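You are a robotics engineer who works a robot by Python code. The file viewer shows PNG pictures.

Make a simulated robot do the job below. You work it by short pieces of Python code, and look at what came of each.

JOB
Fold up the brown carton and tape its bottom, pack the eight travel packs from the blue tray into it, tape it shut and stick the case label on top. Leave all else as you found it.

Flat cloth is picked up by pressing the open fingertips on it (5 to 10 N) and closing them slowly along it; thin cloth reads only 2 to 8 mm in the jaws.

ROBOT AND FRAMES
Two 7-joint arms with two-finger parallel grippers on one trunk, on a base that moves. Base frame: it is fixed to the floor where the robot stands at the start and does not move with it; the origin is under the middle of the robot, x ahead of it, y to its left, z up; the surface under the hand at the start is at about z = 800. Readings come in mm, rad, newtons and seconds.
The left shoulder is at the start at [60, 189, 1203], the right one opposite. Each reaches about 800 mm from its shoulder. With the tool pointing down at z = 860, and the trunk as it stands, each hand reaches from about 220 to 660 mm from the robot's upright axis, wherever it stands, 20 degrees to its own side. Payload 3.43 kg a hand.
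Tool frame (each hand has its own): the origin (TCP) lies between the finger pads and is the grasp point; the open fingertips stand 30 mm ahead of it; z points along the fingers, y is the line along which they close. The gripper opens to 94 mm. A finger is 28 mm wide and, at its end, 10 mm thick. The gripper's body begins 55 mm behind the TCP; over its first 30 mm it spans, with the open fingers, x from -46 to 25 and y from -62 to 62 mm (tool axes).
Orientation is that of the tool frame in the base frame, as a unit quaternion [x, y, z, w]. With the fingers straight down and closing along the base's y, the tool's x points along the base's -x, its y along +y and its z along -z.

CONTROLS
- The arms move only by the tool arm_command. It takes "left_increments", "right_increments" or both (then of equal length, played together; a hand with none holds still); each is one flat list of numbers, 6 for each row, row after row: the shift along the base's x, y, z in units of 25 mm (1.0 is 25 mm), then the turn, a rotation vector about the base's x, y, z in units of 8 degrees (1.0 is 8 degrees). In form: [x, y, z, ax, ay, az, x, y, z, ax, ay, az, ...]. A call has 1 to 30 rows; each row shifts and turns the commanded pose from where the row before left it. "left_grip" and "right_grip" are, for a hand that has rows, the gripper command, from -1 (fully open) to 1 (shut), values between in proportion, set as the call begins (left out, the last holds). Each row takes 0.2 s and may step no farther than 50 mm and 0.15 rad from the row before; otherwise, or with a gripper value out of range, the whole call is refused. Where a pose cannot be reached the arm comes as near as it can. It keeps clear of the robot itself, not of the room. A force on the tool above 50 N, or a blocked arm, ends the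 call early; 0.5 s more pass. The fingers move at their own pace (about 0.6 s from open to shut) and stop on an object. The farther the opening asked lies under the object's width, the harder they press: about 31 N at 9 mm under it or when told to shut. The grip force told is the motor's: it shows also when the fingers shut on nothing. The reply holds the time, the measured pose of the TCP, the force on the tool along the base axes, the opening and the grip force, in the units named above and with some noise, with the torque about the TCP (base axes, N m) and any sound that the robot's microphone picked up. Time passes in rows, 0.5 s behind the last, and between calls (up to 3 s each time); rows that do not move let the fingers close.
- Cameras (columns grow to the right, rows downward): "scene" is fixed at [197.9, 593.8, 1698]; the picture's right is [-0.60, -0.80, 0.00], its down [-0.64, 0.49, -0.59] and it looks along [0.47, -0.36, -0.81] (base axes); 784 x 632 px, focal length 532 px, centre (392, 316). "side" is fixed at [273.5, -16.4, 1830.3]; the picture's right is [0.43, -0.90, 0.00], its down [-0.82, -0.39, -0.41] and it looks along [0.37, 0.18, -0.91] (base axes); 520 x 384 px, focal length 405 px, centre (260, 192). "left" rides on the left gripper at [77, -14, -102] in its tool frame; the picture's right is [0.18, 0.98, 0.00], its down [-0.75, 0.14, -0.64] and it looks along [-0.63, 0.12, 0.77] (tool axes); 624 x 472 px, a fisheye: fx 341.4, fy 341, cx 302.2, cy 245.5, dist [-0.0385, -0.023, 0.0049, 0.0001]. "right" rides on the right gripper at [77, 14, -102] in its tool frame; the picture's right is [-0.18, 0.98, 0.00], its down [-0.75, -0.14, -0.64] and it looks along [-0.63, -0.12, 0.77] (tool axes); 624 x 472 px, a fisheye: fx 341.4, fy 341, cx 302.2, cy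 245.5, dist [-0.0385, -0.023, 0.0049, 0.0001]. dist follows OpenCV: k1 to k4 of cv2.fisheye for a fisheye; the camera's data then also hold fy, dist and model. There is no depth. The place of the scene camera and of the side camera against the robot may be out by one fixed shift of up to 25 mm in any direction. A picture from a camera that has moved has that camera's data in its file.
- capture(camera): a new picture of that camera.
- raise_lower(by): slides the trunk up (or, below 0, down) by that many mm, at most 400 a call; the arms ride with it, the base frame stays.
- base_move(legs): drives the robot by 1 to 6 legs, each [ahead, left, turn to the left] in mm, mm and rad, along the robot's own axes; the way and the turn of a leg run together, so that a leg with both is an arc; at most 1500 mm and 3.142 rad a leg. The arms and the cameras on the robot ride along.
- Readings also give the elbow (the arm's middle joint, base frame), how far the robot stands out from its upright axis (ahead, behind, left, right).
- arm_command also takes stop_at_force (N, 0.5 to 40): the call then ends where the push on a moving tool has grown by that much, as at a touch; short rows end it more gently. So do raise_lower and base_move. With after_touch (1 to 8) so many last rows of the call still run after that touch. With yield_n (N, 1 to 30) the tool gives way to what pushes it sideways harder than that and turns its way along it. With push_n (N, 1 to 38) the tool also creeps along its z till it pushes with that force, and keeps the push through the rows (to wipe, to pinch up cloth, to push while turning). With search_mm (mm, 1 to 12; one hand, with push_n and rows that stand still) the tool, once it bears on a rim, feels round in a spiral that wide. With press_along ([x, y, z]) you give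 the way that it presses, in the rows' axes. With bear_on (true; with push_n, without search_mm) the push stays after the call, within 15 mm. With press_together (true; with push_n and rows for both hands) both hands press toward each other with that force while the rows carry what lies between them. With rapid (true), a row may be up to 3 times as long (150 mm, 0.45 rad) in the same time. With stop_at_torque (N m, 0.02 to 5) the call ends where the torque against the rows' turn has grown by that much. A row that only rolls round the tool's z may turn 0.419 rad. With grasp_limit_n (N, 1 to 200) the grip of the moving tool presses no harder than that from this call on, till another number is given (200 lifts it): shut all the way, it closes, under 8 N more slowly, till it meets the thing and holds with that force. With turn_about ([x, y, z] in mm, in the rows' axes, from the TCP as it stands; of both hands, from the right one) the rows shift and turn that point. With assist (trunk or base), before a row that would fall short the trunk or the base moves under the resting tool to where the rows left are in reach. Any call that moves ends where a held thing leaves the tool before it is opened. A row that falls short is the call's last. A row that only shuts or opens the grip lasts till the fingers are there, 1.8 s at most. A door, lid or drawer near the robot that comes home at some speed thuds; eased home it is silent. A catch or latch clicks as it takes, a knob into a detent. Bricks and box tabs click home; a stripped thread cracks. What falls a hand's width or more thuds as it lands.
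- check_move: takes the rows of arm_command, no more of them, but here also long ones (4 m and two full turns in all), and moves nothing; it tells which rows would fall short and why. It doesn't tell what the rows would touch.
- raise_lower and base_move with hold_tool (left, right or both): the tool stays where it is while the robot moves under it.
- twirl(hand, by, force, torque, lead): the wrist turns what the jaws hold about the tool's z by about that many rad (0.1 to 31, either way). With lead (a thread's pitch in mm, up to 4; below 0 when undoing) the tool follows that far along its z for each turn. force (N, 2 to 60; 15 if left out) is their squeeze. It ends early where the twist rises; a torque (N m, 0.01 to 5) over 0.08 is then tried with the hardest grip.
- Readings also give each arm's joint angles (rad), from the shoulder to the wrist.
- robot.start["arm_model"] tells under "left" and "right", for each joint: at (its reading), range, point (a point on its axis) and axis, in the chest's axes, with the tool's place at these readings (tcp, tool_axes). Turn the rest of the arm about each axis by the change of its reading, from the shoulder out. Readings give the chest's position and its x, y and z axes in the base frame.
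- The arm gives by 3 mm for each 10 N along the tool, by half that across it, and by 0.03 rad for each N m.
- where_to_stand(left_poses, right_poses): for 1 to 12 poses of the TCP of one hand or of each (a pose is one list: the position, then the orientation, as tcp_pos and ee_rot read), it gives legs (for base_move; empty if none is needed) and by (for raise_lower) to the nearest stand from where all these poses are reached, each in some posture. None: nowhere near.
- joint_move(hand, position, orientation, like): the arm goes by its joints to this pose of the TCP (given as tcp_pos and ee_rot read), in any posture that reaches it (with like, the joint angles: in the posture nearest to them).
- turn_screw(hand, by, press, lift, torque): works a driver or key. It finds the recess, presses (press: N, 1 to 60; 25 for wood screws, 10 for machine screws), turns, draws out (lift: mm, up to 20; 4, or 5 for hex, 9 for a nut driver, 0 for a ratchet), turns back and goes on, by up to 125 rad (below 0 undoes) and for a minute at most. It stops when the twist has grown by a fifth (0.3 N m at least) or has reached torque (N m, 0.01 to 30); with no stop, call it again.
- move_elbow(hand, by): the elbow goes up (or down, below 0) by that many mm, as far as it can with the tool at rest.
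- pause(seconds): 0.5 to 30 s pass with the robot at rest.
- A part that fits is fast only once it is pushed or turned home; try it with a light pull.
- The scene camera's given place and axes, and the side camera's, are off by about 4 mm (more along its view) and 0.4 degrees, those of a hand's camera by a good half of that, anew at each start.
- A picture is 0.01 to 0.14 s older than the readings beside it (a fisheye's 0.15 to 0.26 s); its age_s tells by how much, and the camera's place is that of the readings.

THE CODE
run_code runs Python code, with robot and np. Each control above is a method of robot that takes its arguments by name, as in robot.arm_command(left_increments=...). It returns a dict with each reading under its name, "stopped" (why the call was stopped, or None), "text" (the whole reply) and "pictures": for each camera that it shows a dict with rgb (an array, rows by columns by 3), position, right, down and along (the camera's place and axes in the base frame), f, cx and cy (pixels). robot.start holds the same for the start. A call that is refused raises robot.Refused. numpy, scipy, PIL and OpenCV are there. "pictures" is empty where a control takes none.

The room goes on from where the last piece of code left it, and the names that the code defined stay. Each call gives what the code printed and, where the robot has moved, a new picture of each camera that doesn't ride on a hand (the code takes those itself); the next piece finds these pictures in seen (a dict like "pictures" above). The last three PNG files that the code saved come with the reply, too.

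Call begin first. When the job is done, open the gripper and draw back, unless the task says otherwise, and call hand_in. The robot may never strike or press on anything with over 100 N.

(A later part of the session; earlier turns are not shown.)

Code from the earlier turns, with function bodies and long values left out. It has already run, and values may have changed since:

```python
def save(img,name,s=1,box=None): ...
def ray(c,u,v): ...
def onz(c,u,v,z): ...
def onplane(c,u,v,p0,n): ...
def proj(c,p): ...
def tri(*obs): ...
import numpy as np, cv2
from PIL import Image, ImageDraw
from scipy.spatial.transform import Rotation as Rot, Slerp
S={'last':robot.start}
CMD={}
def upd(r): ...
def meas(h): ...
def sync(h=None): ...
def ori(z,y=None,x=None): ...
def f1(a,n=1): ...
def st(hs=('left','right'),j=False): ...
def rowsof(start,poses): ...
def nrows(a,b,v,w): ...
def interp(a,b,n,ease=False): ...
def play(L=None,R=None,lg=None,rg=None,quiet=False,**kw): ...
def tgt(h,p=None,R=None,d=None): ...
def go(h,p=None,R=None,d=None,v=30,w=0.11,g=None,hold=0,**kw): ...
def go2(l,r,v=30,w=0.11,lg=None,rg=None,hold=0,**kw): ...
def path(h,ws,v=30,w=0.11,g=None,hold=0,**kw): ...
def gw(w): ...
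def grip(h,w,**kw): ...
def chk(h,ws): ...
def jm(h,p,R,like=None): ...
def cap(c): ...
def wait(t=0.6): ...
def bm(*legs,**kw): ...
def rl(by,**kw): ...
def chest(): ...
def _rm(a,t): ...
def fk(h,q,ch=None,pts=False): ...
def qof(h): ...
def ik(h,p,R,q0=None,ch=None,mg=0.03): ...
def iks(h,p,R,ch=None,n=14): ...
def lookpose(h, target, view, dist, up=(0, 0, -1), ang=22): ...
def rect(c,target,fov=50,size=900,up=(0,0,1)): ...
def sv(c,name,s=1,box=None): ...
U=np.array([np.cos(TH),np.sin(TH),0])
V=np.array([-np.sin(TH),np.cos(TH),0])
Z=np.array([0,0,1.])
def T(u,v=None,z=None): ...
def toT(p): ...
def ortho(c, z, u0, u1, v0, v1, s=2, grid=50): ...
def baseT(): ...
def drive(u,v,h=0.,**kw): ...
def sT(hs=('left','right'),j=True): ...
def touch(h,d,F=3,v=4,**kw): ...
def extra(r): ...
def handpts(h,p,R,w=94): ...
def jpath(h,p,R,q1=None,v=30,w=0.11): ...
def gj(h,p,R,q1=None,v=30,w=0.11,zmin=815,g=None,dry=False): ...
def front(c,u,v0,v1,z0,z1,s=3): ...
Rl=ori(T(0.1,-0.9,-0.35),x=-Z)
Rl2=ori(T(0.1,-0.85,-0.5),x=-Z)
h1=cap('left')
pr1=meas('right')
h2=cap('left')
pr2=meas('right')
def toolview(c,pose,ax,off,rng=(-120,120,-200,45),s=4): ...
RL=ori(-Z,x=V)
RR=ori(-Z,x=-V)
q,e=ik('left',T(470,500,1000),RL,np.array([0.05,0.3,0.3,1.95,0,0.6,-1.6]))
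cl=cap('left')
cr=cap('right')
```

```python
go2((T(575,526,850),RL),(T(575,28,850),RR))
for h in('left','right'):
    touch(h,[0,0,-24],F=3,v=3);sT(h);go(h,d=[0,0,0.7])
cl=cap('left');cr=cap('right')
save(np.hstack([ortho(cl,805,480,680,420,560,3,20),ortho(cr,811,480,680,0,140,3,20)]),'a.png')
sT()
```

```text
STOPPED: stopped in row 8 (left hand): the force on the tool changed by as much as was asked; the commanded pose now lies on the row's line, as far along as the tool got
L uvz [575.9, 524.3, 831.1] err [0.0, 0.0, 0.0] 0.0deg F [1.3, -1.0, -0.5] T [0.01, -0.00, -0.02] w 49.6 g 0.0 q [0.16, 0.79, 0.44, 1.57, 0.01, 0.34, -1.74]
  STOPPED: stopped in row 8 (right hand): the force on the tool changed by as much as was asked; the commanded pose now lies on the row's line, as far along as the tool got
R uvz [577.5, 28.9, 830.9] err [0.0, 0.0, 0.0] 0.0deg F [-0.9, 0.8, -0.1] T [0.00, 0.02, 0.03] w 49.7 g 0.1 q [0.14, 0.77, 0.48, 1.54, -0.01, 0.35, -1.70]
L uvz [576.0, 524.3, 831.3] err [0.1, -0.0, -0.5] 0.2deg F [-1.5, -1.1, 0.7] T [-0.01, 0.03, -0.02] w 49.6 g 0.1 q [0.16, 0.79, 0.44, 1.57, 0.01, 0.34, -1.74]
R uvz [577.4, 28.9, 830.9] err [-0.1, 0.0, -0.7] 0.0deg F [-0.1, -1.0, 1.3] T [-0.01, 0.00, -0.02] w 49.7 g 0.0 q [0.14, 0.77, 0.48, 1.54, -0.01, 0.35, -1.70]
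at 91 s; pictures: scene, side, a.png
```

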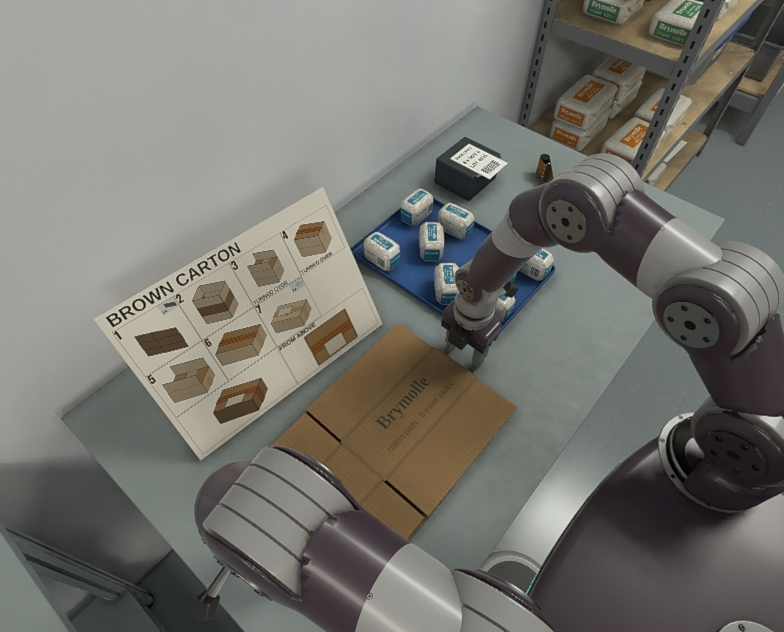

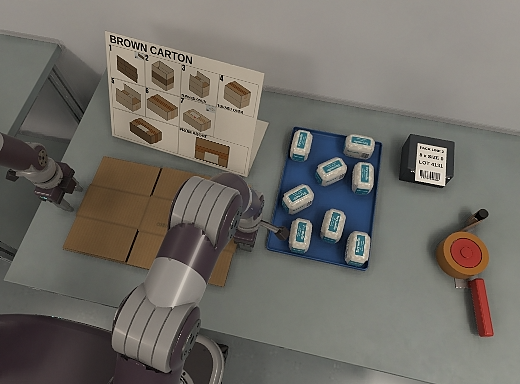

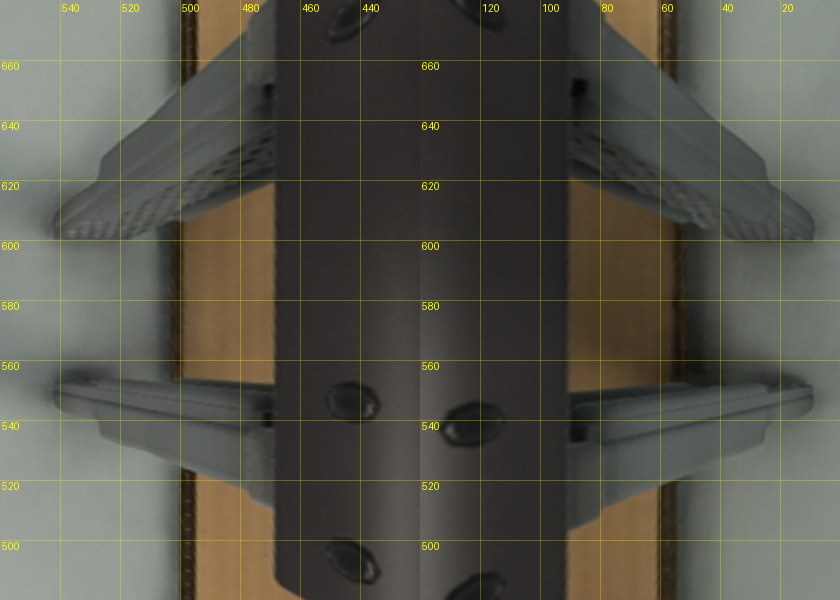

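```python
def extra(r):
    known=('time:','left_','right_','trunk travel','robot x','stands out','chest ','left joints allow','right joints allow','at ','stopped in row')
    t=[l for l in r['text'].split('\n') if not l.startswith(known)]
    if t: print('  >>',' | '.join(t))
go2((T(575,514,831.8),RL),(T(575,36,833),RR),v=5);sT()
for i in range(14):
    go('right',d=V*1.5,hold=3)
    F=toT(S['last']['right_contact_force']);Fl=toT(S['last']['left_contact_force'])
    print(f1(toT(meas('right')[0])),f1(F),f1(toT(meas('left')[0])),f1(Fl))
    if F[1]<-6: break
```

```text
L uvz [575.3, 514.2, 830.2] err [0.3, 0.2, -1.6] 0.2deg F [0.2, 0.2, 0.2] T [0.01, -0.01, 0.01] w 49.6 g 0.0 q [0.14, 0.78, 0.44, 1.58, 0.01, 0.34, -1.71]
R uvz [574.8, 35.0, 833.0] err [-0.2, -1.0, 0.0] 0.4deg F [0.0, 0.1, 0.2] T [0.01, 0.01, -0.02] w 49.7 g 0.1 q [0.12, 0.76, 0.48, 1.55, -0.01, 0.35, -1.68]
[573.6, 35.9, 832.3] [0.3, -0.2, 0.1] [575.5, 514.2, 830.2] [-0.1, 0.0, 0.1]
[573.2, 37.7, 832.1] [-0.2, 0.5, -1.8] [575.5, 514.2, 830.2] [0.3, -0.7, 0.6]
[574.6, 39.3, 832.1] [-0.9, -1.0, 1.2] [575.5, 514.2, 830.2] [0.0, 0.1, 0.4]
[573.9, 40.1, 832.1] [-0.1, -0.6, 0.6] [575.5, 514.2, 830.2] [0.3, 0.9, 0.8]
[574.4, 40.6, 832.4] [0.4, -0.5, 0.1] [575.4, 514.1, 830.2] [0.1, 0.3, 0.8]
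[575.1, 43.3, 831.9] [0.2, -1.5, 0.2] [575.5, 514.2, 830.2] [0.1, 0.5, 0.2]
[573.6, 44.8, 832.3] [-0.4, 0.5, -0.3] [575.5, 514.2, 830.2] [0.1, -0.1, -0.4]
[573.0, 46.3, 833.0] [0.1, -0.5, 0.6] [575.5, 514.3, 830.2] [-0.1, 0.8, -0.5]
[574.1, 47.4, 832.5] [0.7, -2.8, -0.6] [576.8, 516.5, 830.0] [0.4, 2.8, -0.3]
[574.0, 47.8, 832.2] [0.2, -7.1, 0.4] [575.8, 515.4, 830.7] [-0.5, 7.9, -1.4]
at 101 s; pictures: scene, side
```

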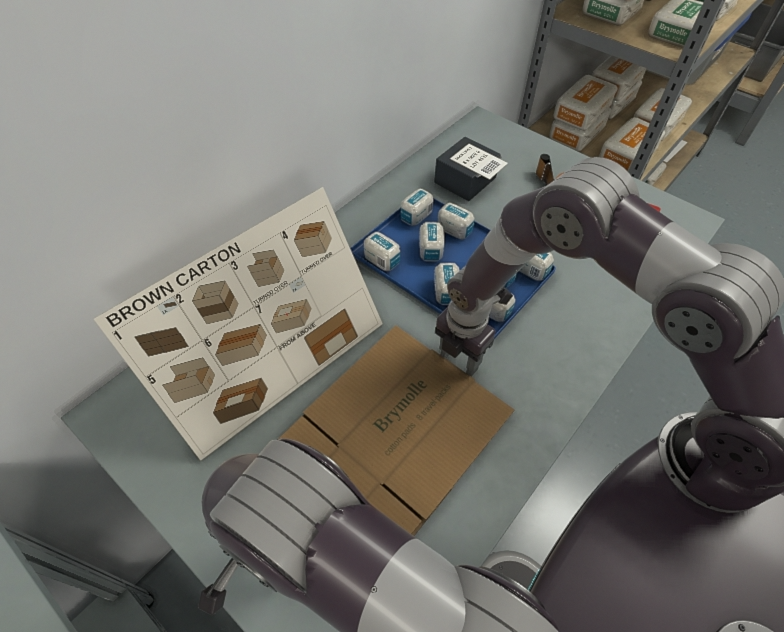

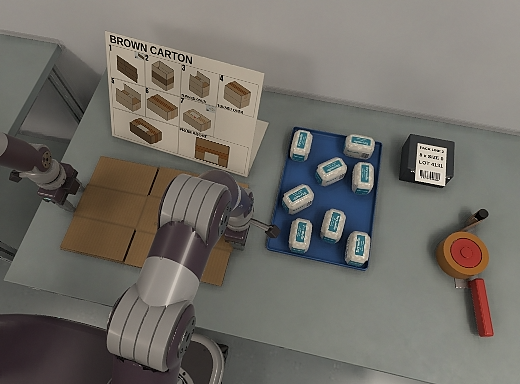

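```python
def Fs(h): return toT(S['last'][h+'_contact_force'])
def Pm(h): return toT(meas(h)[0])
def Pc(h): return toT(CMD[h][0])
p0=Pc('right').copy();print(p0)
Bb=178.;th0=np.radians(3);off=1.0
def arcp(th,off): 
    th=np.radians(th);return T(p0+[0,Bb*(np.cos(th0)-np.cos(th))+off,Bb*(np.sin(th)-np.sin(th0))])
for th in [4,5,6,7,8,10,12]:
    go('right',arcp(th,off),hold=3)
    F=Fs('right');print(th,off,f1(Pm('right')),f1(F),f1(Pm('left')),f1(Fs('left')))
    if F[1]<-22: break
cl=cap('left');cr=cap('right');save(np.hstack([cl['rgb'],cr['rgb']]),'a.png')
```

```text
[575.  51. 833.]
4 1.0 [575.3, 49.3, 835.2] [0.1, -9.8, -0.4] [575.8, 515.9, 830.7] [-0.2, 9.8, 0.3]
5 1.0 [573.5, 49.1, 838.6] [0.2, -10.1, -0.4] [575.8, 515.8, 830.7] [0.0, 10.0, -0.5]
6 1.0 [574.8, 49.9, 841.0] [-0.2, -9.0, -0.3] [575.9, 515.6, 830.7] [0.5, 8.6, -0.9]
7 1.0 [574.4, 50.4, 844.7] [0.0, -8.8, -0.3] [575.9, 515.6, 830.7] [0.8, 9.1, -0.5]
8 1.0 [574.5, 49.9, 849.2] [0.4, -8.8, -0.1] [575.8, 515.6, 830.7] [-0.8, 9.2, 0.0]
10 1.0 [574.9, 51.6, 854.6] [1.0, -11.4, 0.9] [575.3, 517.4, 830.8] [-0.2, 10.9, -1.2]
12 1.0 [573.0, 51.6, 860.9] [-0.1, -8.6, 0.6] [575.3, 517.3, 830.8] [-0.2, 10.4, -0.7]
at 108 s; pictures: scene, side, a.png
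```

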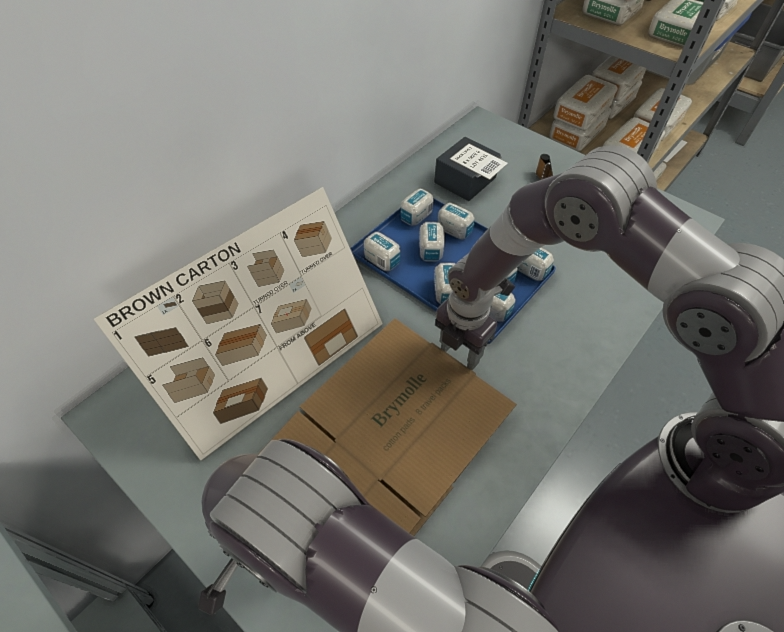

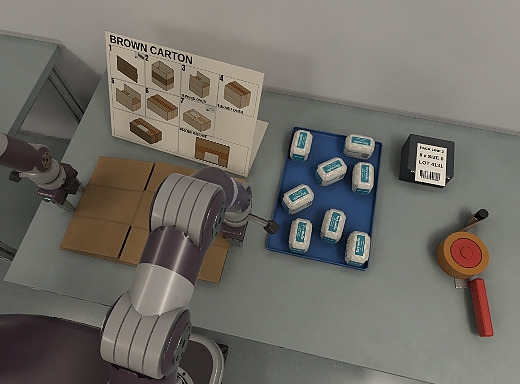

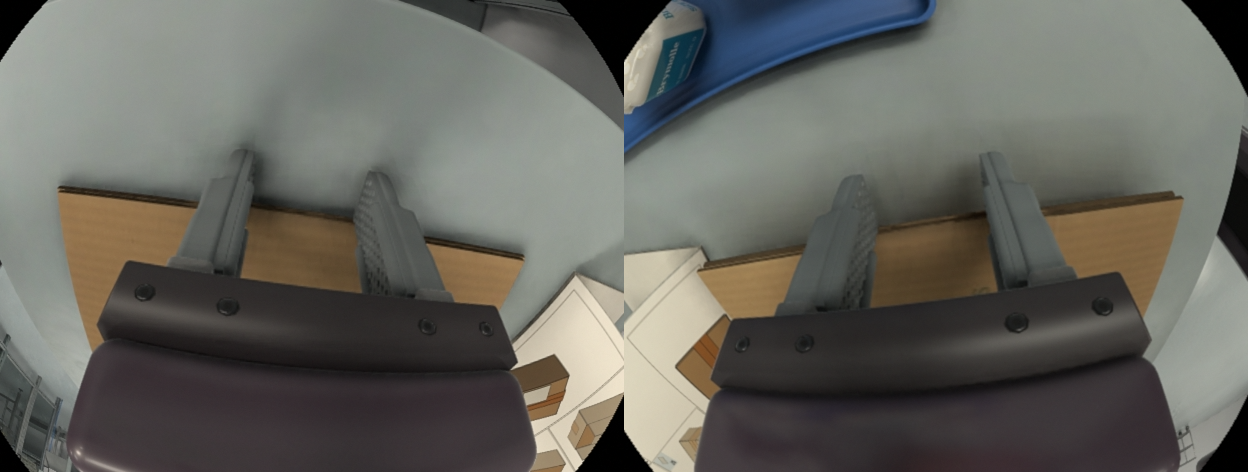

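```python
for th in [15,18,22,26,30,35]:
    go('right',arcp(th,off),v=8,hold=3)
    F=Fs('right');print(th,off,f1(Pm('right')),f1(F),f1(Pm('left')),f1(Fs('left')))
    if F[1]<-20 or F[1]>-2: break
cl=cap('left');cr=cap('right');save(np.hstack([cl['rgb'],cr['rgb']]),'a.png')
```

```text
15 1.0 [574.7, 53.9, 868.3] [0.2, -12.9, 0.9] [575.3, 517.7, 830.8] [-0.4, 12.2, -0.9]
18 1.0 [574.1, 57.1, 876.8] [0.4, -12.0, 2.3] [575.3, 517.7, 830.8] [-0.3, 11.8, -0.8]
22 1.0 [575.1, 60.7, 891.5] [0.2, -13.9, 4.1] [575.4, 517.2, 830.4] [-1.2, 14.5, -0.5]
26 1.0 [574.1, 65.8, 902.1] [-1.3, -14.7, 4.6] [575.4, 517.2, 830.4] [0.1, 13.4, -0.4]
30 1.0 [574.0, 72.2, 915.0] [-0.3, -16.5, 6.1] [575.1, 517.6, 830.4] [-0.9, 14.6, 0.4]
35 1.0 [574.6, 79.9, 927.4] [-0.3, -17.0, 7.7] [576.2, 518.0, 830.3] [-0.6, 15.6, -0.8]
at 114 s; pictures: scene, side, a.png
```

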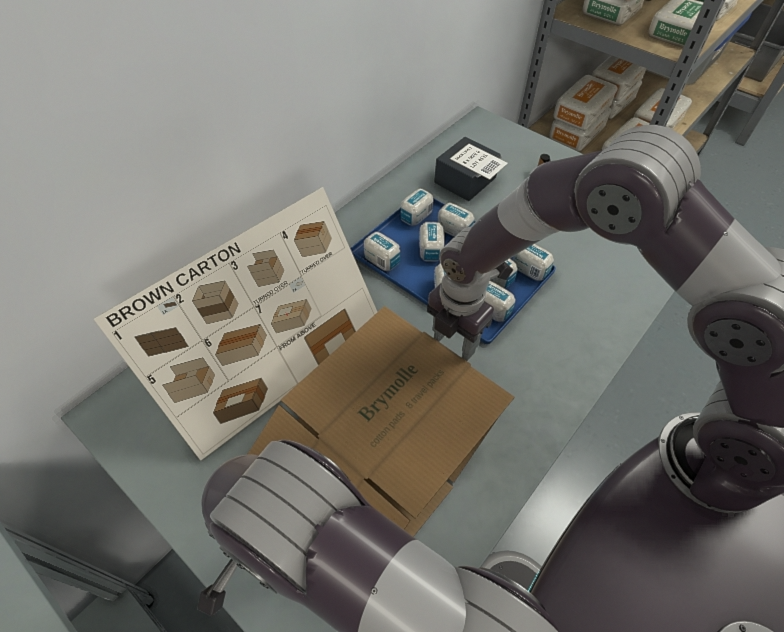

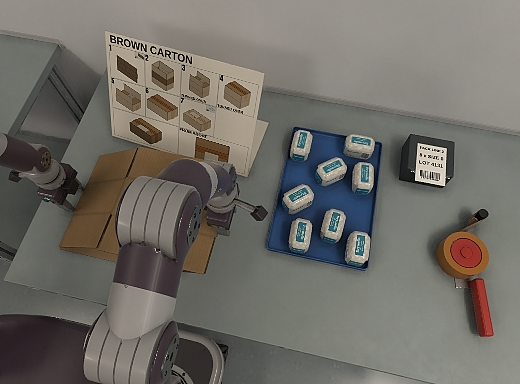

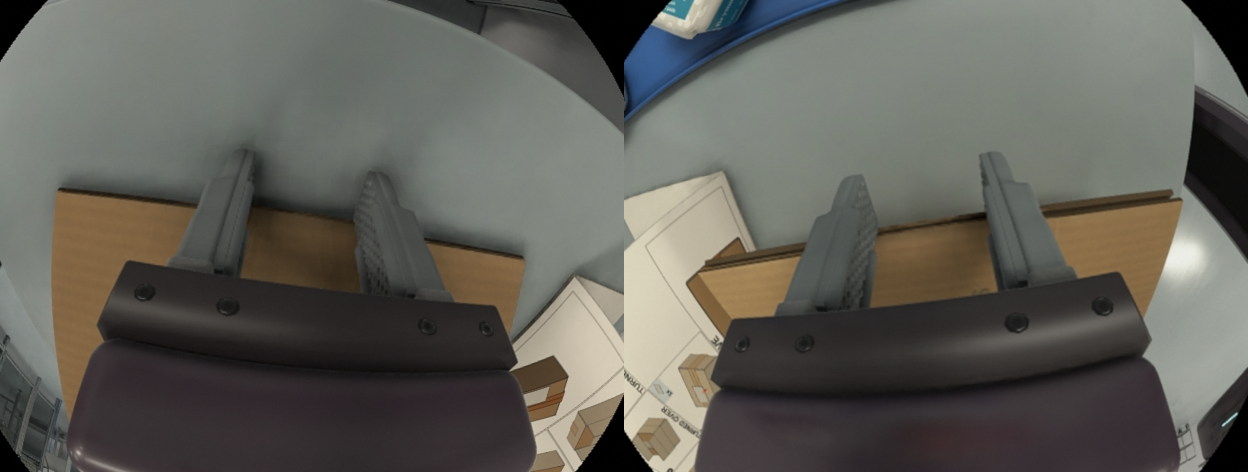

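```python
def rotU(deg): return Rot.from_rotvec(U*np.radians(deg))
kc=np.array([-14,0,22.])
c0=toT(T(p0)+RR.apply(kc));print(c0)
hinge=c0+[0,Bb*np.cos(th0),-Bb*np.sin(th0)];print('hinge',hinge)
def rpose(th,rad,gam):
    t=np.radians(th);c=T(hinge+[0,-rad*np.cos(t),rad*np.sin(t)]);R=rotU(-gam)*RR
    return c-R.apply(kc),R
vc=500.0
def lpose(th,gam):
    g=np.radians(gam);h=28*np.sin(g);R=rotU(-gam)*RL
    e=T(575,vc-max(h-3,0)/np.tan(np.radians(th)),801.8+h)
    return e-R.apply([-14,0,30]),R
print('R z',toT(rpose(90,178,35)[1].apply([0,0,1])).round(2).tolist(),'L z',toT(lpose(90,35)[1].apply([0,0,1])).round(2).tolist())
print(toT(rpose(35,177,0)[0]),Pc('right'))
cp,cR=chest()
for dz in [0,60]:
  ch=(cp+[0,0,dz],cR);qr=qof('right');ql=qof('left')
  for th,gr,gl in [(45,10,0),(60,25,10),(75,30,25),(90,35,35),(105,35,45),(120,35,55)]:
    qr,er=ik('right',*rpose(th,178,gr),qr,ch);ql,el=ik('left',*lpose(th,gl),ql,ch)
    print(dz,th,f1(qr,2),round(er,1),f1(ql,2),round(el,1))
```

```text
[575.  65. 811.]
hinge [575.  242.8 801.7]
R z [-0.0, -0.57, -0.82] L z [-0.0, -0.57, -0.82]
[575.   83.8 925.2] [575.   83.9 925.8]
0 45 [-0.15, 0.47, 0.42, 1.66, -0.29, 0.64, -1.18] 0.0 [0.14, 0.78, 0.44, 1.58, 0.00, 0.34, -1.71] 0.0
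0 60 [-0.38, 0.52, 0.38, 1.56, -0.52, 0.92, -0.83] 0.0 [0.24, 0.76, 0.50, 1.50, 0.40, 0.45, -2.17] 0.0
0 75 [-0.49, 0.82, -0.22, 1.89, -0.57, 0.93, -0.69] 24.2 [0.37, 0.83, 0.52, 1.38, 0.67, 0.69, -2.51] 0.0
0 90 [-0.59, 0.84, -0.22, 1.88, -0.60, 0.93, -0.58] 57.7 [0.44, 0.92, 0.49, 1.29, 0.74, 0.88, -2.62] 0.0
0 105 [-0.66, 0.88, -0.22, 1.81, -0.56, 0.93, -0.55] 72.1 [0.50, 1.32, -0.22, 1.70, 0.86, 0.93, -2.80] 18.6
0 120 [-0.73, 0.96, -0.22, 1.73, -0.53, 0.93, -0.52] 82.4 [0.54, 1.34, -0.22, 1.76, 0.96, 0.93, -2.92] 60.9
60 45 [-0.15, 0.59, 0.50, 1.58, -0.36, 0.52, -1.10] 0.0 [0.14, 0.95, 0.46, 1.47, 0.00, 0.27, -1.71] 0.0
60 60 [-0.38, 0.62, 0.47, 1.49, -0.57, 0.82, -0.75] 0.0 [0.24, 0.91, 0.57, 1.34, 0.46, 0.39, -2.24] 0.0
60 75 [-0.50, 0.98, -0.21, 1.79, -0.58, 0.93, -0.64] 3.3 [0.37, 0.98, 0.58, 1.21, 0.71, 0.66, -2.56] 0.0
60 90 [-0.60, 1.00, -0.22, 1.79, -0.61, 0.93, -0.53] 37.5 [0.44, 1.08, 0.54, 1.12, 0.76, 0.85, -2.66] 0.0
60 105 [-0.67, 1.04, -0.22, 1.72, -0.56, 0.93, -0.51] 53.0 [0.51, 1.50, -0.22, 1.54, 0.86, 0.93, -2.81] 13.9
60 120 [-0.73, 1.11, -0.22, 1.63, -0.53, 0.93, -0.48] 65.3 [0.54, 1.51, -0.22, 1.61, 0.96, 0.93, -2.94] 56.9
at 114 s; pictures: none, as the robot has not moved
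```

```python
def shiftp(pose,du): return (pose[0]+U*du,pose[1])
for du,dv,dz in [(-85,0,60),(-85,130,0),(-85,130,60),(-85,200,60)]:
  ch=(cp+V*dv+Z*dz,cR);qr=qof('right');ql=qof('left')
  for th,gr,gl in [(35,0,0),(45,10,0),(60,25,10),(75,30,25),(90,35,35),(105,35,45),(120,35,55)]:
    qr,er=ik('right',*shiftp(rpose(th,178,gr),du),qr,ch);ql,el=ik('left',*shiftp(lpose(th,gl),du),ql,ch)
    print(du,dv,dz,th,f1(qr,2),round(er,1),f1(ql,2),round(el,1))
```

```text
-85 0 60 35 [-0.00, 0.46, 0.62, 1.89, -0.01, 0.17, -1.56] 0.0 [0.18, 0.76, 0.68, 1.68, 0.05, 0.02, -1.79] 0.0
-85 0 60 45 [-0.19, 0.28, 0.80, 1.76, -0.49, 0.37, -0.91] 0.0 [0.18, 0.76, 0.68, 1.68, 0.05, 0.02, -1.79] 0.0
-85 0 60 60 [-0.47, 0.31, 0.77, 1.65, -0.61, 0.72, -0.58] 0.0 [0.30, 0.54, 1.10, 1.31, 0.63, 0.29, -2.48] 0.0
-85 0 60 75 [-0.61, 0.38, 0.70, 1.56, -0.55, 0.90, -0.53] 0.0 [0.45, 0.62, 1.11, 1.17, 0.77, 0.58, -2.74] 0.0
-85 0 60 90 [-0.73, 0.92, -0.22, 1.99, -0.56, 0.93, -0.40] 12.6 [0.55, 0.74, 1.05, 1.08, 0.77, 0.78, -2.81] 0.0
-85 0 60 105 [-0.80, 0.96, -0.22, 1.91, -0.51, 0.93, -0.38] 29.1 [0.62, 1.00, 0.73, 1.20, 0.80, 0.93, -2.92] 0.0
-85 0 60 120 [-0.86, 1.04, -0.22, 1.81, -0.47, 0.93, -0.36] 41.7 [0.65, 1.50, -0.22, 1.74, 0.83, 0.93, -2.97] 35.3
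-85 130 0 35 [0.40, 0.37, 0.50, 1.89, -0.00, 0.38, -1.97] 0.0 [-0.24, 0.62, 0.57, 1.84, 0.01, 0.11, -1.34] 0.0
-85 130 0 45 [0.22, 0.19, 0.63, 1.89, -0.42, 0.43, -1.41] 0.0 [-0.24, 0.62, 0.57, 1.84, 0.01, 0.11, -1.34] 0.0
-85 130 0 60 [-0.08, 0.07, 0.73, 1.85, -0.74, 0.67, -0.86] 0.0 [-0.12, 0.30, 1.11, 1.49, 0.66, 0.29, -2.09] 0.0
-85 130 0 75 [-0.27, 0.09, 0.70, 1.81, -0.71, 0.83, -0.74] 0.0 [0.07, 0.23, 1.32, 1.30, 0.97, 0.54, -2.54] 0.0
-85 130 0 90 [-0.45, 0.34, 0.36, 1.94, -0.70, 0.93, -0.57] 0.0 [0.18, 0.29, 1.35, 1.20, 1.04, 0.72, -2.70] 0.0
-85 130 0 105 [-0.56, 0.70, -0.22, 2.18, -0.65, 0.93, -0.50] 4.4 [0.29, 0.41, 1.34, 1.11, 1.05, 0.90, -2.80] 0.0
-85 130 0 120 [-0.65, 0.78, -0.22, 2.11, -0.60, 0.93, -0.45] 11.4 [0.34, 0.73, 0.87, 1.43, 1.13, 0.93, -2.97] 24.4
-85 130 60 35 [0.40, 0.52, 0.58, 1.81, -0.00, 0.24, -1.97] 0.0 [-0.24, 0.84, 0.55, 1.75, 0.16, 0.01, -1.49] 0.0
-85 130 60 45 [0.22, 0.23, 0.89, 1.69, -0.54, 0.34, -1.28] 0.0 [-0.24, 0.84, 0.55, 1.75, 0.16, 0.00, -1.49] 0.0
-85 130 60 60 [-0.08, 0.08, 1.03, 1.62, -0.83, 0.61, -0.75] 0.0 [-0.12, 0.45, 1.25, 1.24, 0.78, 0.25, -2.21] 0.0
-85 130 60 75 [-0.27, 0.09, 1.00, 1.60, -0.77, 0.77, -0.65] 0.0 [0.07, 0.41, 1.44, 1.03, 1.03, 0.52, -2.61] 0.0
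-85 130 60 90 [-0.45, 0.17, 0.97, 1.52, -0.71, 0.92, -0.56] 0.0 [0.18, 0.49, 1.45, 0.94, 1.07, 0.70, -2.74] 0.0
-85 130 60 105 [-0.57, 0.36, 0.74, 1.58, -0.65, 0.93, -0.48] 0.0 [0.29, 0.63, 1.41, 0.85, 1.07, 0.88, -2.83] 0.0
-85 130 60 120 [-0.66, 0.59, 0.49, 1.63, -0.60, 0.93, -0.42] 0.0 [0.34, 0.89, 0.99, 1.15, 1.13, 0.93, -2.97] 24.4
-85 200 60 35 [0.57, 0.59, 0.52, 1.70, -0.00, 0.33, -2.14] 0.0 [-0.44, 0.84, 0.56, 1.64, 0.01, 0.09, -1.13] 0.0
-85 200 60 45 [0.42, 0.32, 0.80, 1.65, -0.50, 0.33, -1.52] 0.0 [-0.44, 0.84, 0.56, 1.64, 0.01, 0.09, -1.13] 0.0
-85 200 60 60 [0.14, 0.05, 1.08, 1.58, -0.92, 0.56, -0.89] 0.0 [-0.33, 0.46, 1.27, 1.15, 0.69, 0.26, -1.91] 0.0
-85 200 60 75 [-0.05, 0.01, 1.09, 1.59, -0.89, 0.70, -0.75] 0.0 [-0.16, 0.35, 1.59, 0.87, 1.06, 0.50, -2.40] 0.0
-85 200 60 90 [-0.25, 0.05, 1.08, 1.55, -0.85, 0.84, -0.62] 0.0 [-0.04, 0.41, 1.63, 0.78, 1.18, 0.67, -2.61] 0.0
-85 200 60 105 [-0.39, 0.12, 1.06, 1.49, -0.75, 0.89, -0.58] 0.0 [0.07, 0.54, 1.62, 0.69, 1.22, 0.85, -2.74] 0.0
-85 200 60 120 [-0.50, 0.22, 1.04, 1.40, -0.68, 0.92, -0.52] 0.0 [0.14, 0.78, 1.22, 1.01, 1.33, 0.93, -2.97] 17.0
at 114 s; pictures: none, as the robot has not moved
```

```python
go2(tgt('left',d=-U*85),tgt('right',d=-U*85),v=7,hold=3);sT()
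keep=dict(CMD)
r=upd(robot.base_move(legs=[[0,150,0]],hold_tool='both'));extra(r);print(r['stopped'],baseT());sT()
r=upd(robot.raise_lower(by=40,hold_tool='both'));extra(r);print(r['stopped']);sT()
```

```text
L uvz [491.7, 517.2, 830.4] err [1.7, 3.2, -1.4] 0.5deg F [1.3, 14.7, -1.0] T [0.37, -0.01, 0.11] w 49.8 g 0.0 q [0.18, 0.61, 0.58, 1.85, -0.05, 0.09, -1.70]
R uvz [490.3, 80.4, 928.7] err [0.3, -3.5, 2.9] 0.4deg F [1.5, -16.2, 9.3] T [-0.31, -0.06, -0.01] w 49.7 g 0.0 q [0.01, 0.30, 0.54, 1.97, -0.02, 0.33, -1.56]
None [118.1 425.4   0. ]
L uvz [489.1, 518.6, 829.5] err [-0.9, 4.6, -2.3] 0.5deg F [0.3, 13.6, 0.1] T [0.28, -0.06, 0.15] w 49.8 g 0.0 q [-0.30, 0.64, 0.56, 1.82, -0.04, 0.12, -1.23]
R uvz [490.6, 80.2, 928.2] err [0.6, -3.7, 2.4] 0.6deg F [0.8, -13.0, 7.1] T [-0.23, -0.00, 0.09] w 49.7 g 0.0 q [0.46, 0.38, 0.50, 1.85, -0.02, 0.41, -2.01]
None
L uvz [488.7, 518.6, 829.5] err [-1.3, 4.6, -2.3] 0.4deg F [0.8, 15.9, 2.7] T [0.37, 0.04, 0.16] w 49.8 g 0.1 q [-0.29, 0.77, 0.55, 1.77, -0.04, 0.05, -1.23]
R uvz [490.4, 79.3, 929.3] err [0.4, -4.7, 3.5] 0.6deg F [-2.2, -13.3, 6.8] T [-0.24, 0.06, 0.12] w 49.7 g 0.0 q [0.46, 0.50, 0.50, 1.83, -0.02, 0.31, -2.01]
at 123 s; pictures: scene, side
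```

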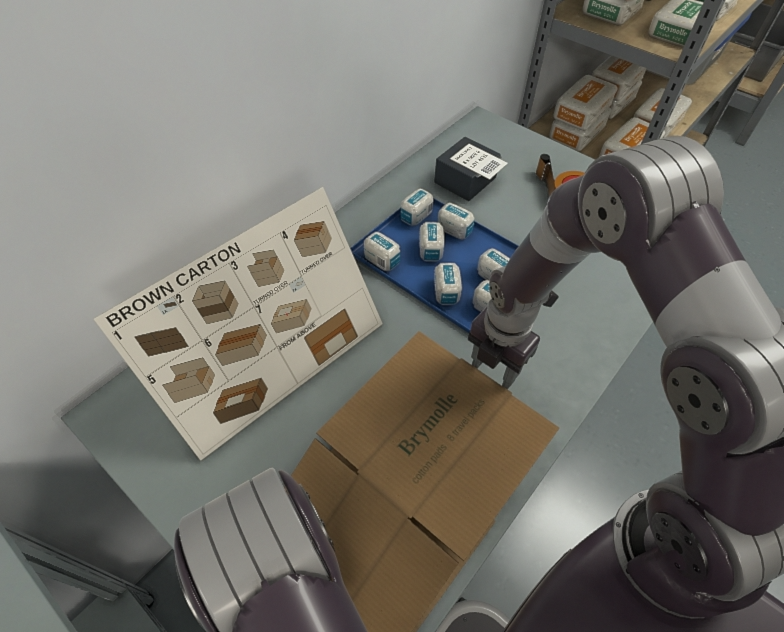

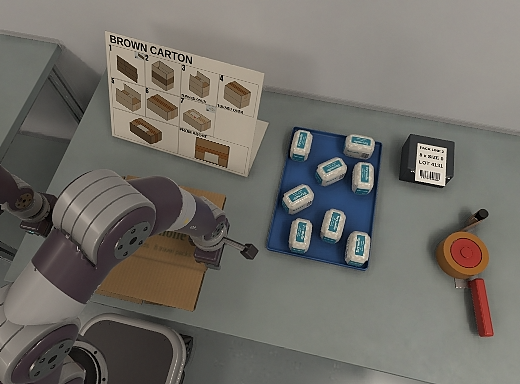

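```python
DU=-85;rad=177.5
def gams(th): return np.interp(th,[35,45,60,75,90,120],[0,10,25,30,35,35]),np.interp(th,[35,45,60,75,90,105,120],[0,0,12,25,37,46,48])
def stepopen(th,Fr_des):
    global rad
    gr,gl=gams(th)
    r=go2(shiftp(lpose(th,gl),DU),shiftp(rpose(th,rad,gr),DU),v=8,w=0.04,hold=3)
    F=Fs('right');t=np.radians(th)
    Fr=-F[1]*np.cos(t)+F[2]*np.sin(t);Ft=-F[1]*np.sin(t)-F[2]*np.cos(t)
    print(th,'rad %.1f Fr %.1f Ft %.1f'%(rad,Fr,Ft),'R',f1(Pm('right')-Pc('right')),f1(F),'L',f1(Pm('left')-Pc('left')),f1(Fs('left')),f1(qof('left')[4:],2))
    rad+=np.clip((Fr-Fr_des)*0.2,-1,1.5)
    return r['stopped'] or np.linalg.norm(F)>25 or np.linalg.norm(Fs('left'))>25
for th in [40,45,50,55,60,65,70,75]:
    if stepopen(th,np.interp(th,[35,60,90],[12,7,5])): break
cl=cap('left');cr=cap('right');save(np.hstack([cl['rgb'],cr['rgb']]),'a.png')
```

```text
40 rad 177.5 Fr 14.3 Ft 2.6 R [2.0, -3.7, 2.4] [-0.9, -12.6, 7.2] L [-1.2, 4.3, -2.3] [0.9, 14.0, 0.1] [-0.04, 0.05, -1.23]
45 rad 178.2 Fr 13.3 Ft 1.2 R [0.4, -3.3, 2.8] [-0.8, -10.3, 8.5] L [-1.2, 4.2, -2.2] [-0.2, 13.0, 0.8] [-0.03, 0.06, -1.24]
50 rad 178.8 Fr 12.4 Ft 1.8 R [1.0, -2.8, 2.9] [-0.9, -9.3, 8.3] L [-0.2, 2.0, -2.2] [-1.1, 10.2, 1.0] [0.49, 0.13, -1.80]
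55 rad 179.5 Fr 12.6 Ft 1.3 R [-0.4, -2.2, 2.3] [-0.6, -8.3, 9.6] L [-0.4, 2.7, -1.7] [-1.1, 9.5, -0.5] [0.66, 0.21, -2.01]
60 rad 180.4 Fr 8.1 Ft 1.7 R [0.7, -1.2, 2.7] [1.6, -5.6, 6.2] L [-0.1, 2.2, -2.2] [-0.1, 7.4, -0.5] [0.79, 0.28, -2.17]
65 rad 180.6 Fr 9.7 Ft 2.1 R [1.0, -2.0, 1.4] [-0.1, -6.0, 7.9] L [0.5, 2.1, -0.6] [0.1, 4.8, -0.8] [0.89, 0.36, -2.31]
70 rad 181.2 Fr 9.3 Ft 1.6 R [-1.1, -1.9, 2.6] [1.1, -4.6, 8.2] L [0.7, 2.0, -1.5] [0.2, 3.7, -0.9] [0.96, 0.44, -2.42]
75 rad 181.8 Fr 5.8 Ft 1.3 R [-1.2, -0.9, 0.0] [0.4, -2.8, 5.3] L [-0.6, 1.6, -2.7] [-0.0, 2.8, -1.2] [1.02, 0.52, -2.52]
at 134 s; pictures: scene, side, a.png
```

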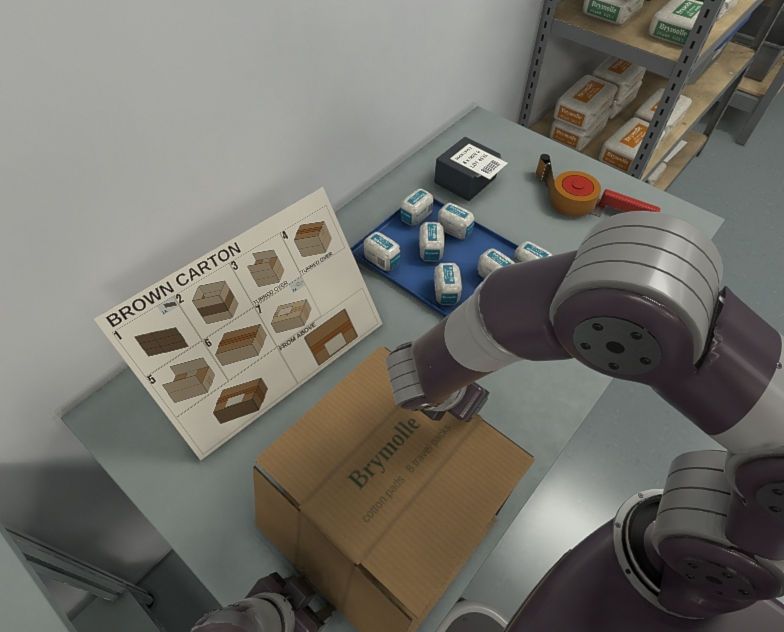

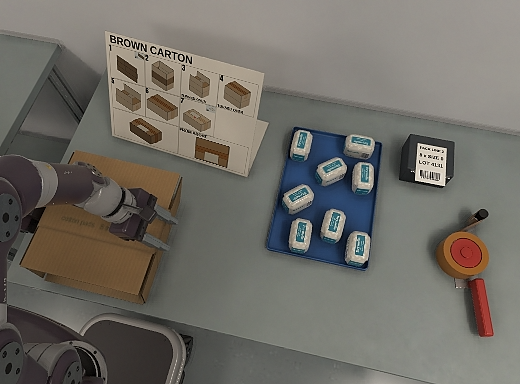

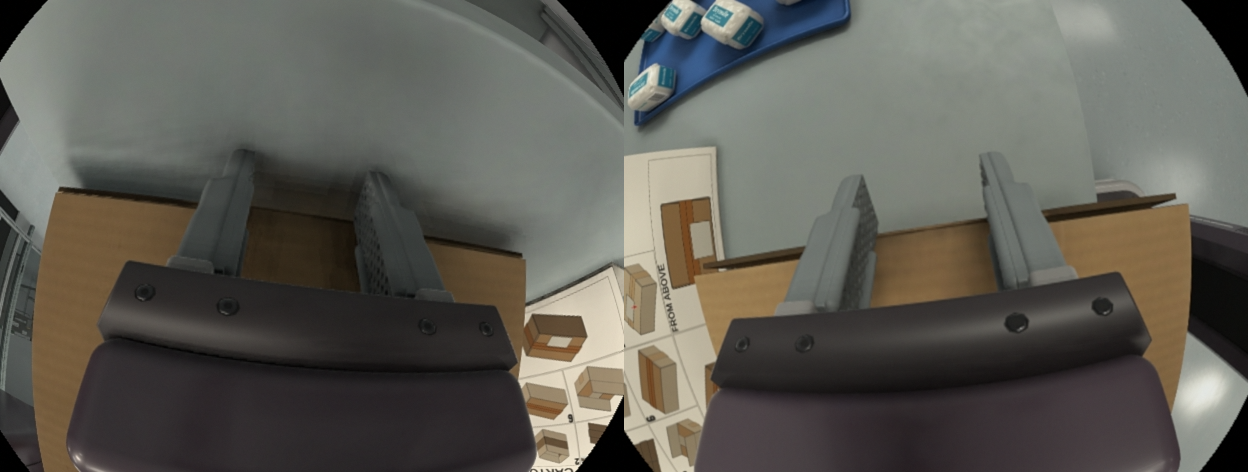

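```python
for th in [80,85,90,95,100,105,110]:
    if stepopen(th,np.interp(th,[75,90,110],[5,4,3.5])): break
cl=cap('left');cr=cap('right');save(np.hstack([cl['rgb'],cr['rgb']]),'a.png');sT()
```

```text
80 rad 181.8 Fr 3.3 Ft 1.8 R [-0.8, -1.4, -0.2] [0.5, -2.4, 2.9] L [-0.5, 1.0, -1.6] [0.2, 1.3, -1.3] [1.05, 0.59, -2.58]
85 rad 181.5 Fr 2.7 Ft 1.8 R [0.6, -1.1, -0.9] [-0.9, -2.1, 2.5] L [0.6, 1.7, -1.2] [-0.2, 1.9, -1.8] [1.07, 0.66, -2.64]
90 rad 181.2 Fr 3.0 Ft 0.7 R [-0.2, -0.7, -1.4] [-0.5, -0.7, 3.0] L [-0.1, 1.0, -2.4] [-0.4, 1.2, -2.1] [1.09, 0.74, -2.69]
95 rad 181.0 Fr 1.1 Ft 0.7 R [-0.4, -1.1, -0.8] [-0.7, -0.6, 1.2] L [0.4, -0.2, -1.2] [-0.1, 0.8, -1.2] [1.09, 0.79, -2.72]
100 rad 180.4 Fr -0.1 Ft 0.4 R [-0.0, 0.2, -1.9] [1.0, -0.4, 0.0] L [0.9, 2.2, -1.1] [0.3, 0.4, 0.6] [1.10, 0.84, -2.75]
105 rad 179.7 Fr -0.8 Ft 0.0 R [-0.2, 0.3, -0.6] [0.2, -0.2, -0.8] L [0.3, 1.6, -1.3] [0.7, 1.2, -0.1] [1.10, 0.90, -2.78]
110 rad 178.8 Fr 0.7 Ft 0.7 R [0.1, 1.0, -1.0] [-0.2, -0.5, 0.9] L [0.8, 0.2, -1.7] [0.2, -0.2, 0.1] [1.10, 0.91, -2.78]
L uvz [490.8, 537.9, 830.9] err [0.8, 0.2, -1.7] 0.3deg F [0.2, -0.2, 0.1] T [-0.01, 0.00, 0.00] w 49.8 g 0.0 q [0.24, 0.54, 1.49, 0.82, 1.10, 0.91, -2.78]
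R uvz [490.1, 306.0, 994.7] err [0.1, 1.0, -1.0] 0.3deg F [-0.2, -0.5, 0.9] T [-0.03, 0.04, 0.01] w 49.8 g 0.9 q [-0.55, 0.32, 0.73, 1.61, -0.65, 0.94, -0.51]
at 142 s; pictures: scene, side, a.png
```

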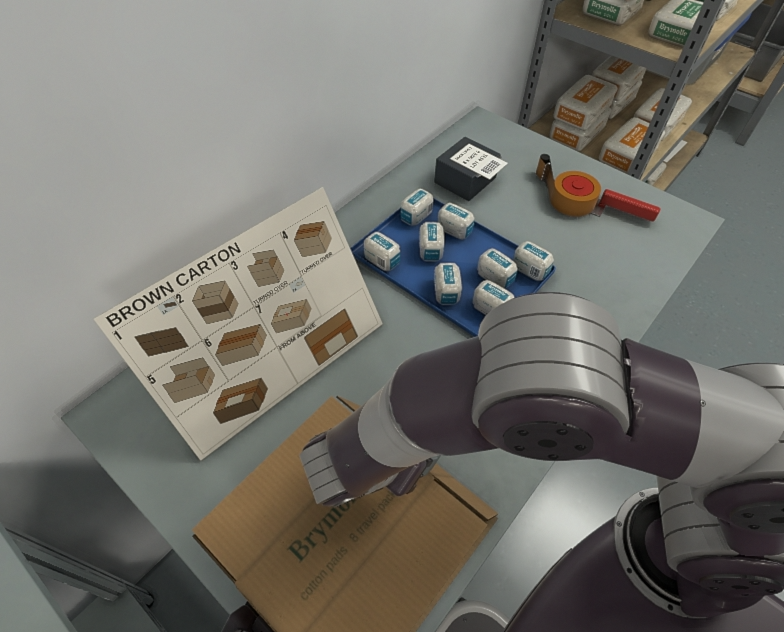

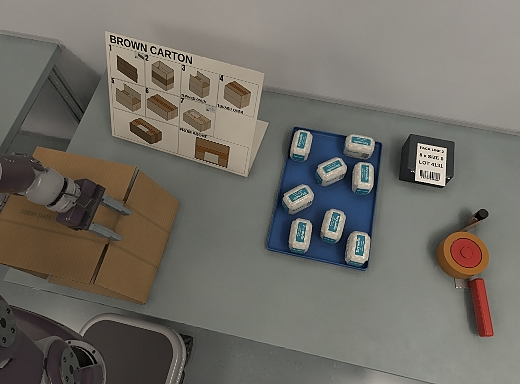

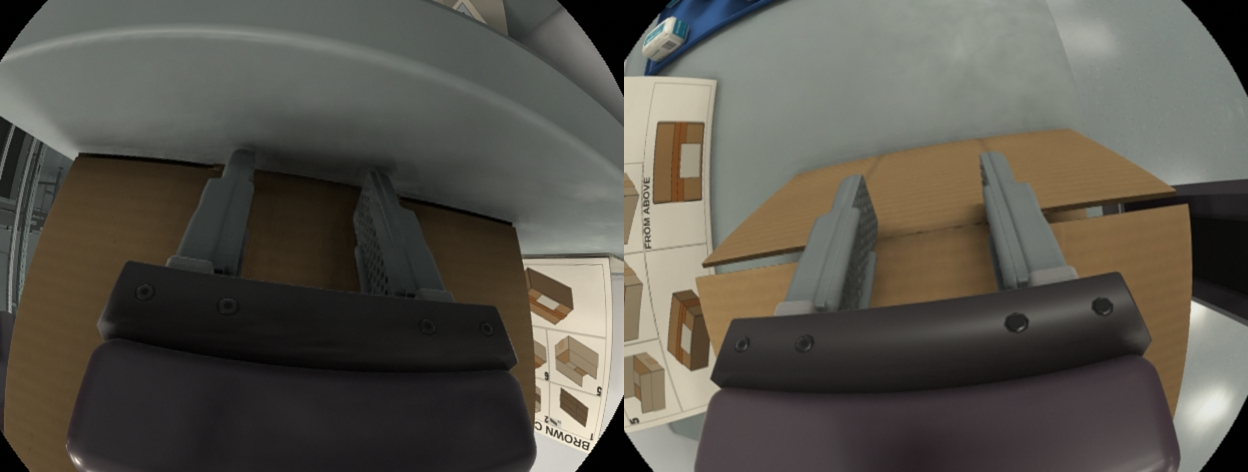

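```python
ims=[]
for th in [103,96,90,84,78]:
    go('right',*shiftp(rpose(th,182,35),DU),v=8,hold=4)
    print(th,f1(Fs('right')),f1(Fs('left')))
    ims.append(cap('right')['rgb'][60:330])
ims.append(cap('left')['rgb'][60:330])
def tile(ims,n=2):
    while len(ims)%n: ims=ims+[ims[0]*0]
    return np.vstack([np.hstack(ims[i:i+n]) for i in range(0,len(ims),n)])
save(tile(ims),'a.png')
```

```text
103 [-0.3, -0.3, 0.3] [0.5, 0.4, 0.4]
96 [0.4, -0.8, 0.4] [-1.2, -0.2, -0.4]
90 [1.2, -0.4, 0.5] [-1.4, -0.1, -0.8]
84 [0.3, 0.1, 0.9] [-0.2, 1.2, 0.0]
78 [-0.6, 0.9, -0.4] [-0.6, 0.5, 0.7]
at 149 s; pictures: scene, side, a.png
```

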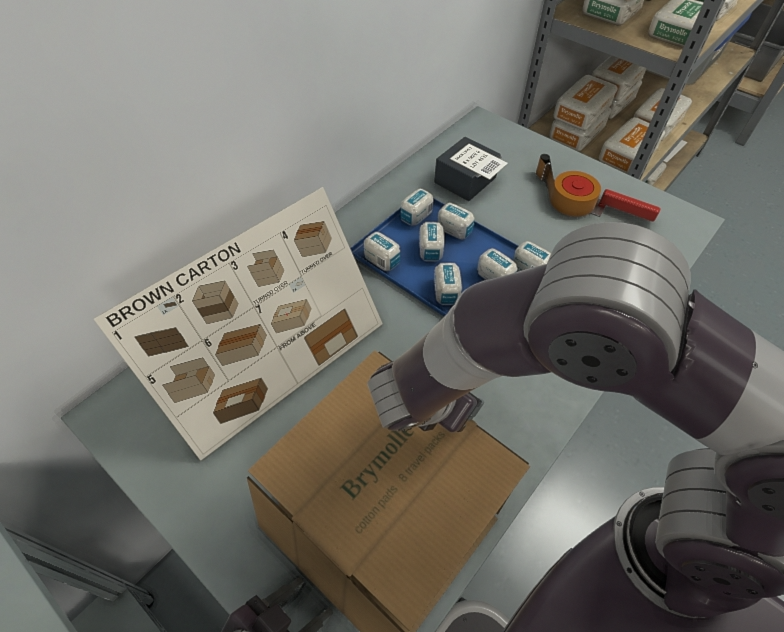

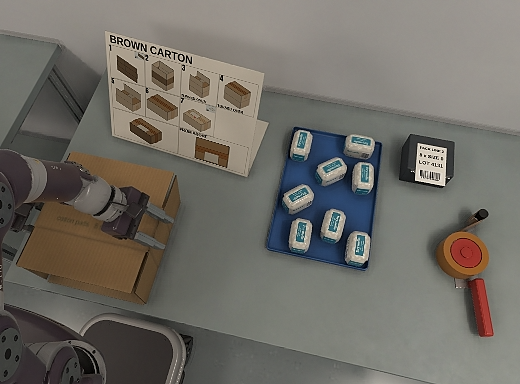

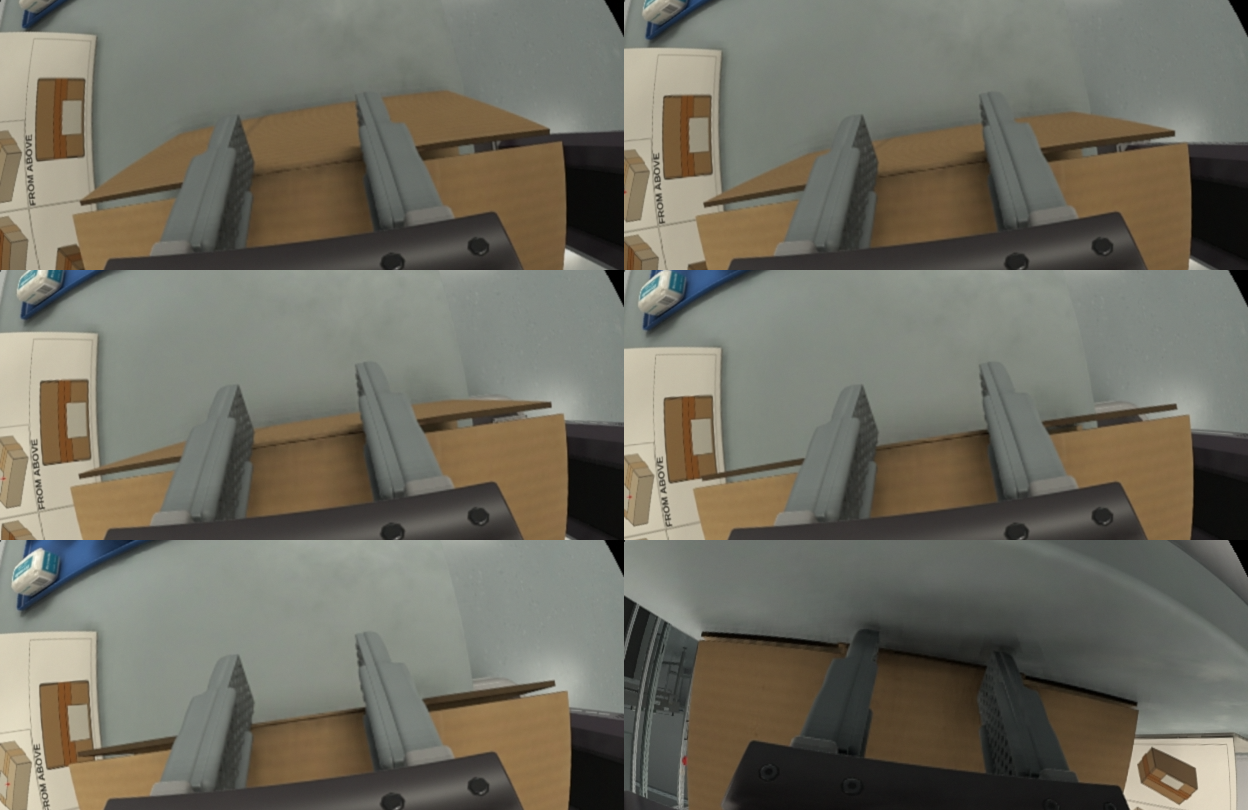

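```python
ims=[]
for th in [72,66,60,54]:
    go('right',*shiftp(rpose(th,184,35),DU),v=8,hold=4)
    print(th,f1(Fs('right')),f1(Fs('left')))
    ims.append(cap('right')['rgb'][60:330])
save(tile(ims),'a.png')
```

```text
72 [-0.3, -0.0, -0.9] [-0.1, 0.0, 0.2]
66 [-0.2, -0.7, -0.3] [-0.0, 0.7, -0.1]
60 [-0.1, 0.2, -0.4] [-0.4, 0.2, 0.5]
54 [-0.1, -0.7, -0.6] [-0.7, 0.4, 0.0]
at 155 s; pictures: scene, side, a.png
```

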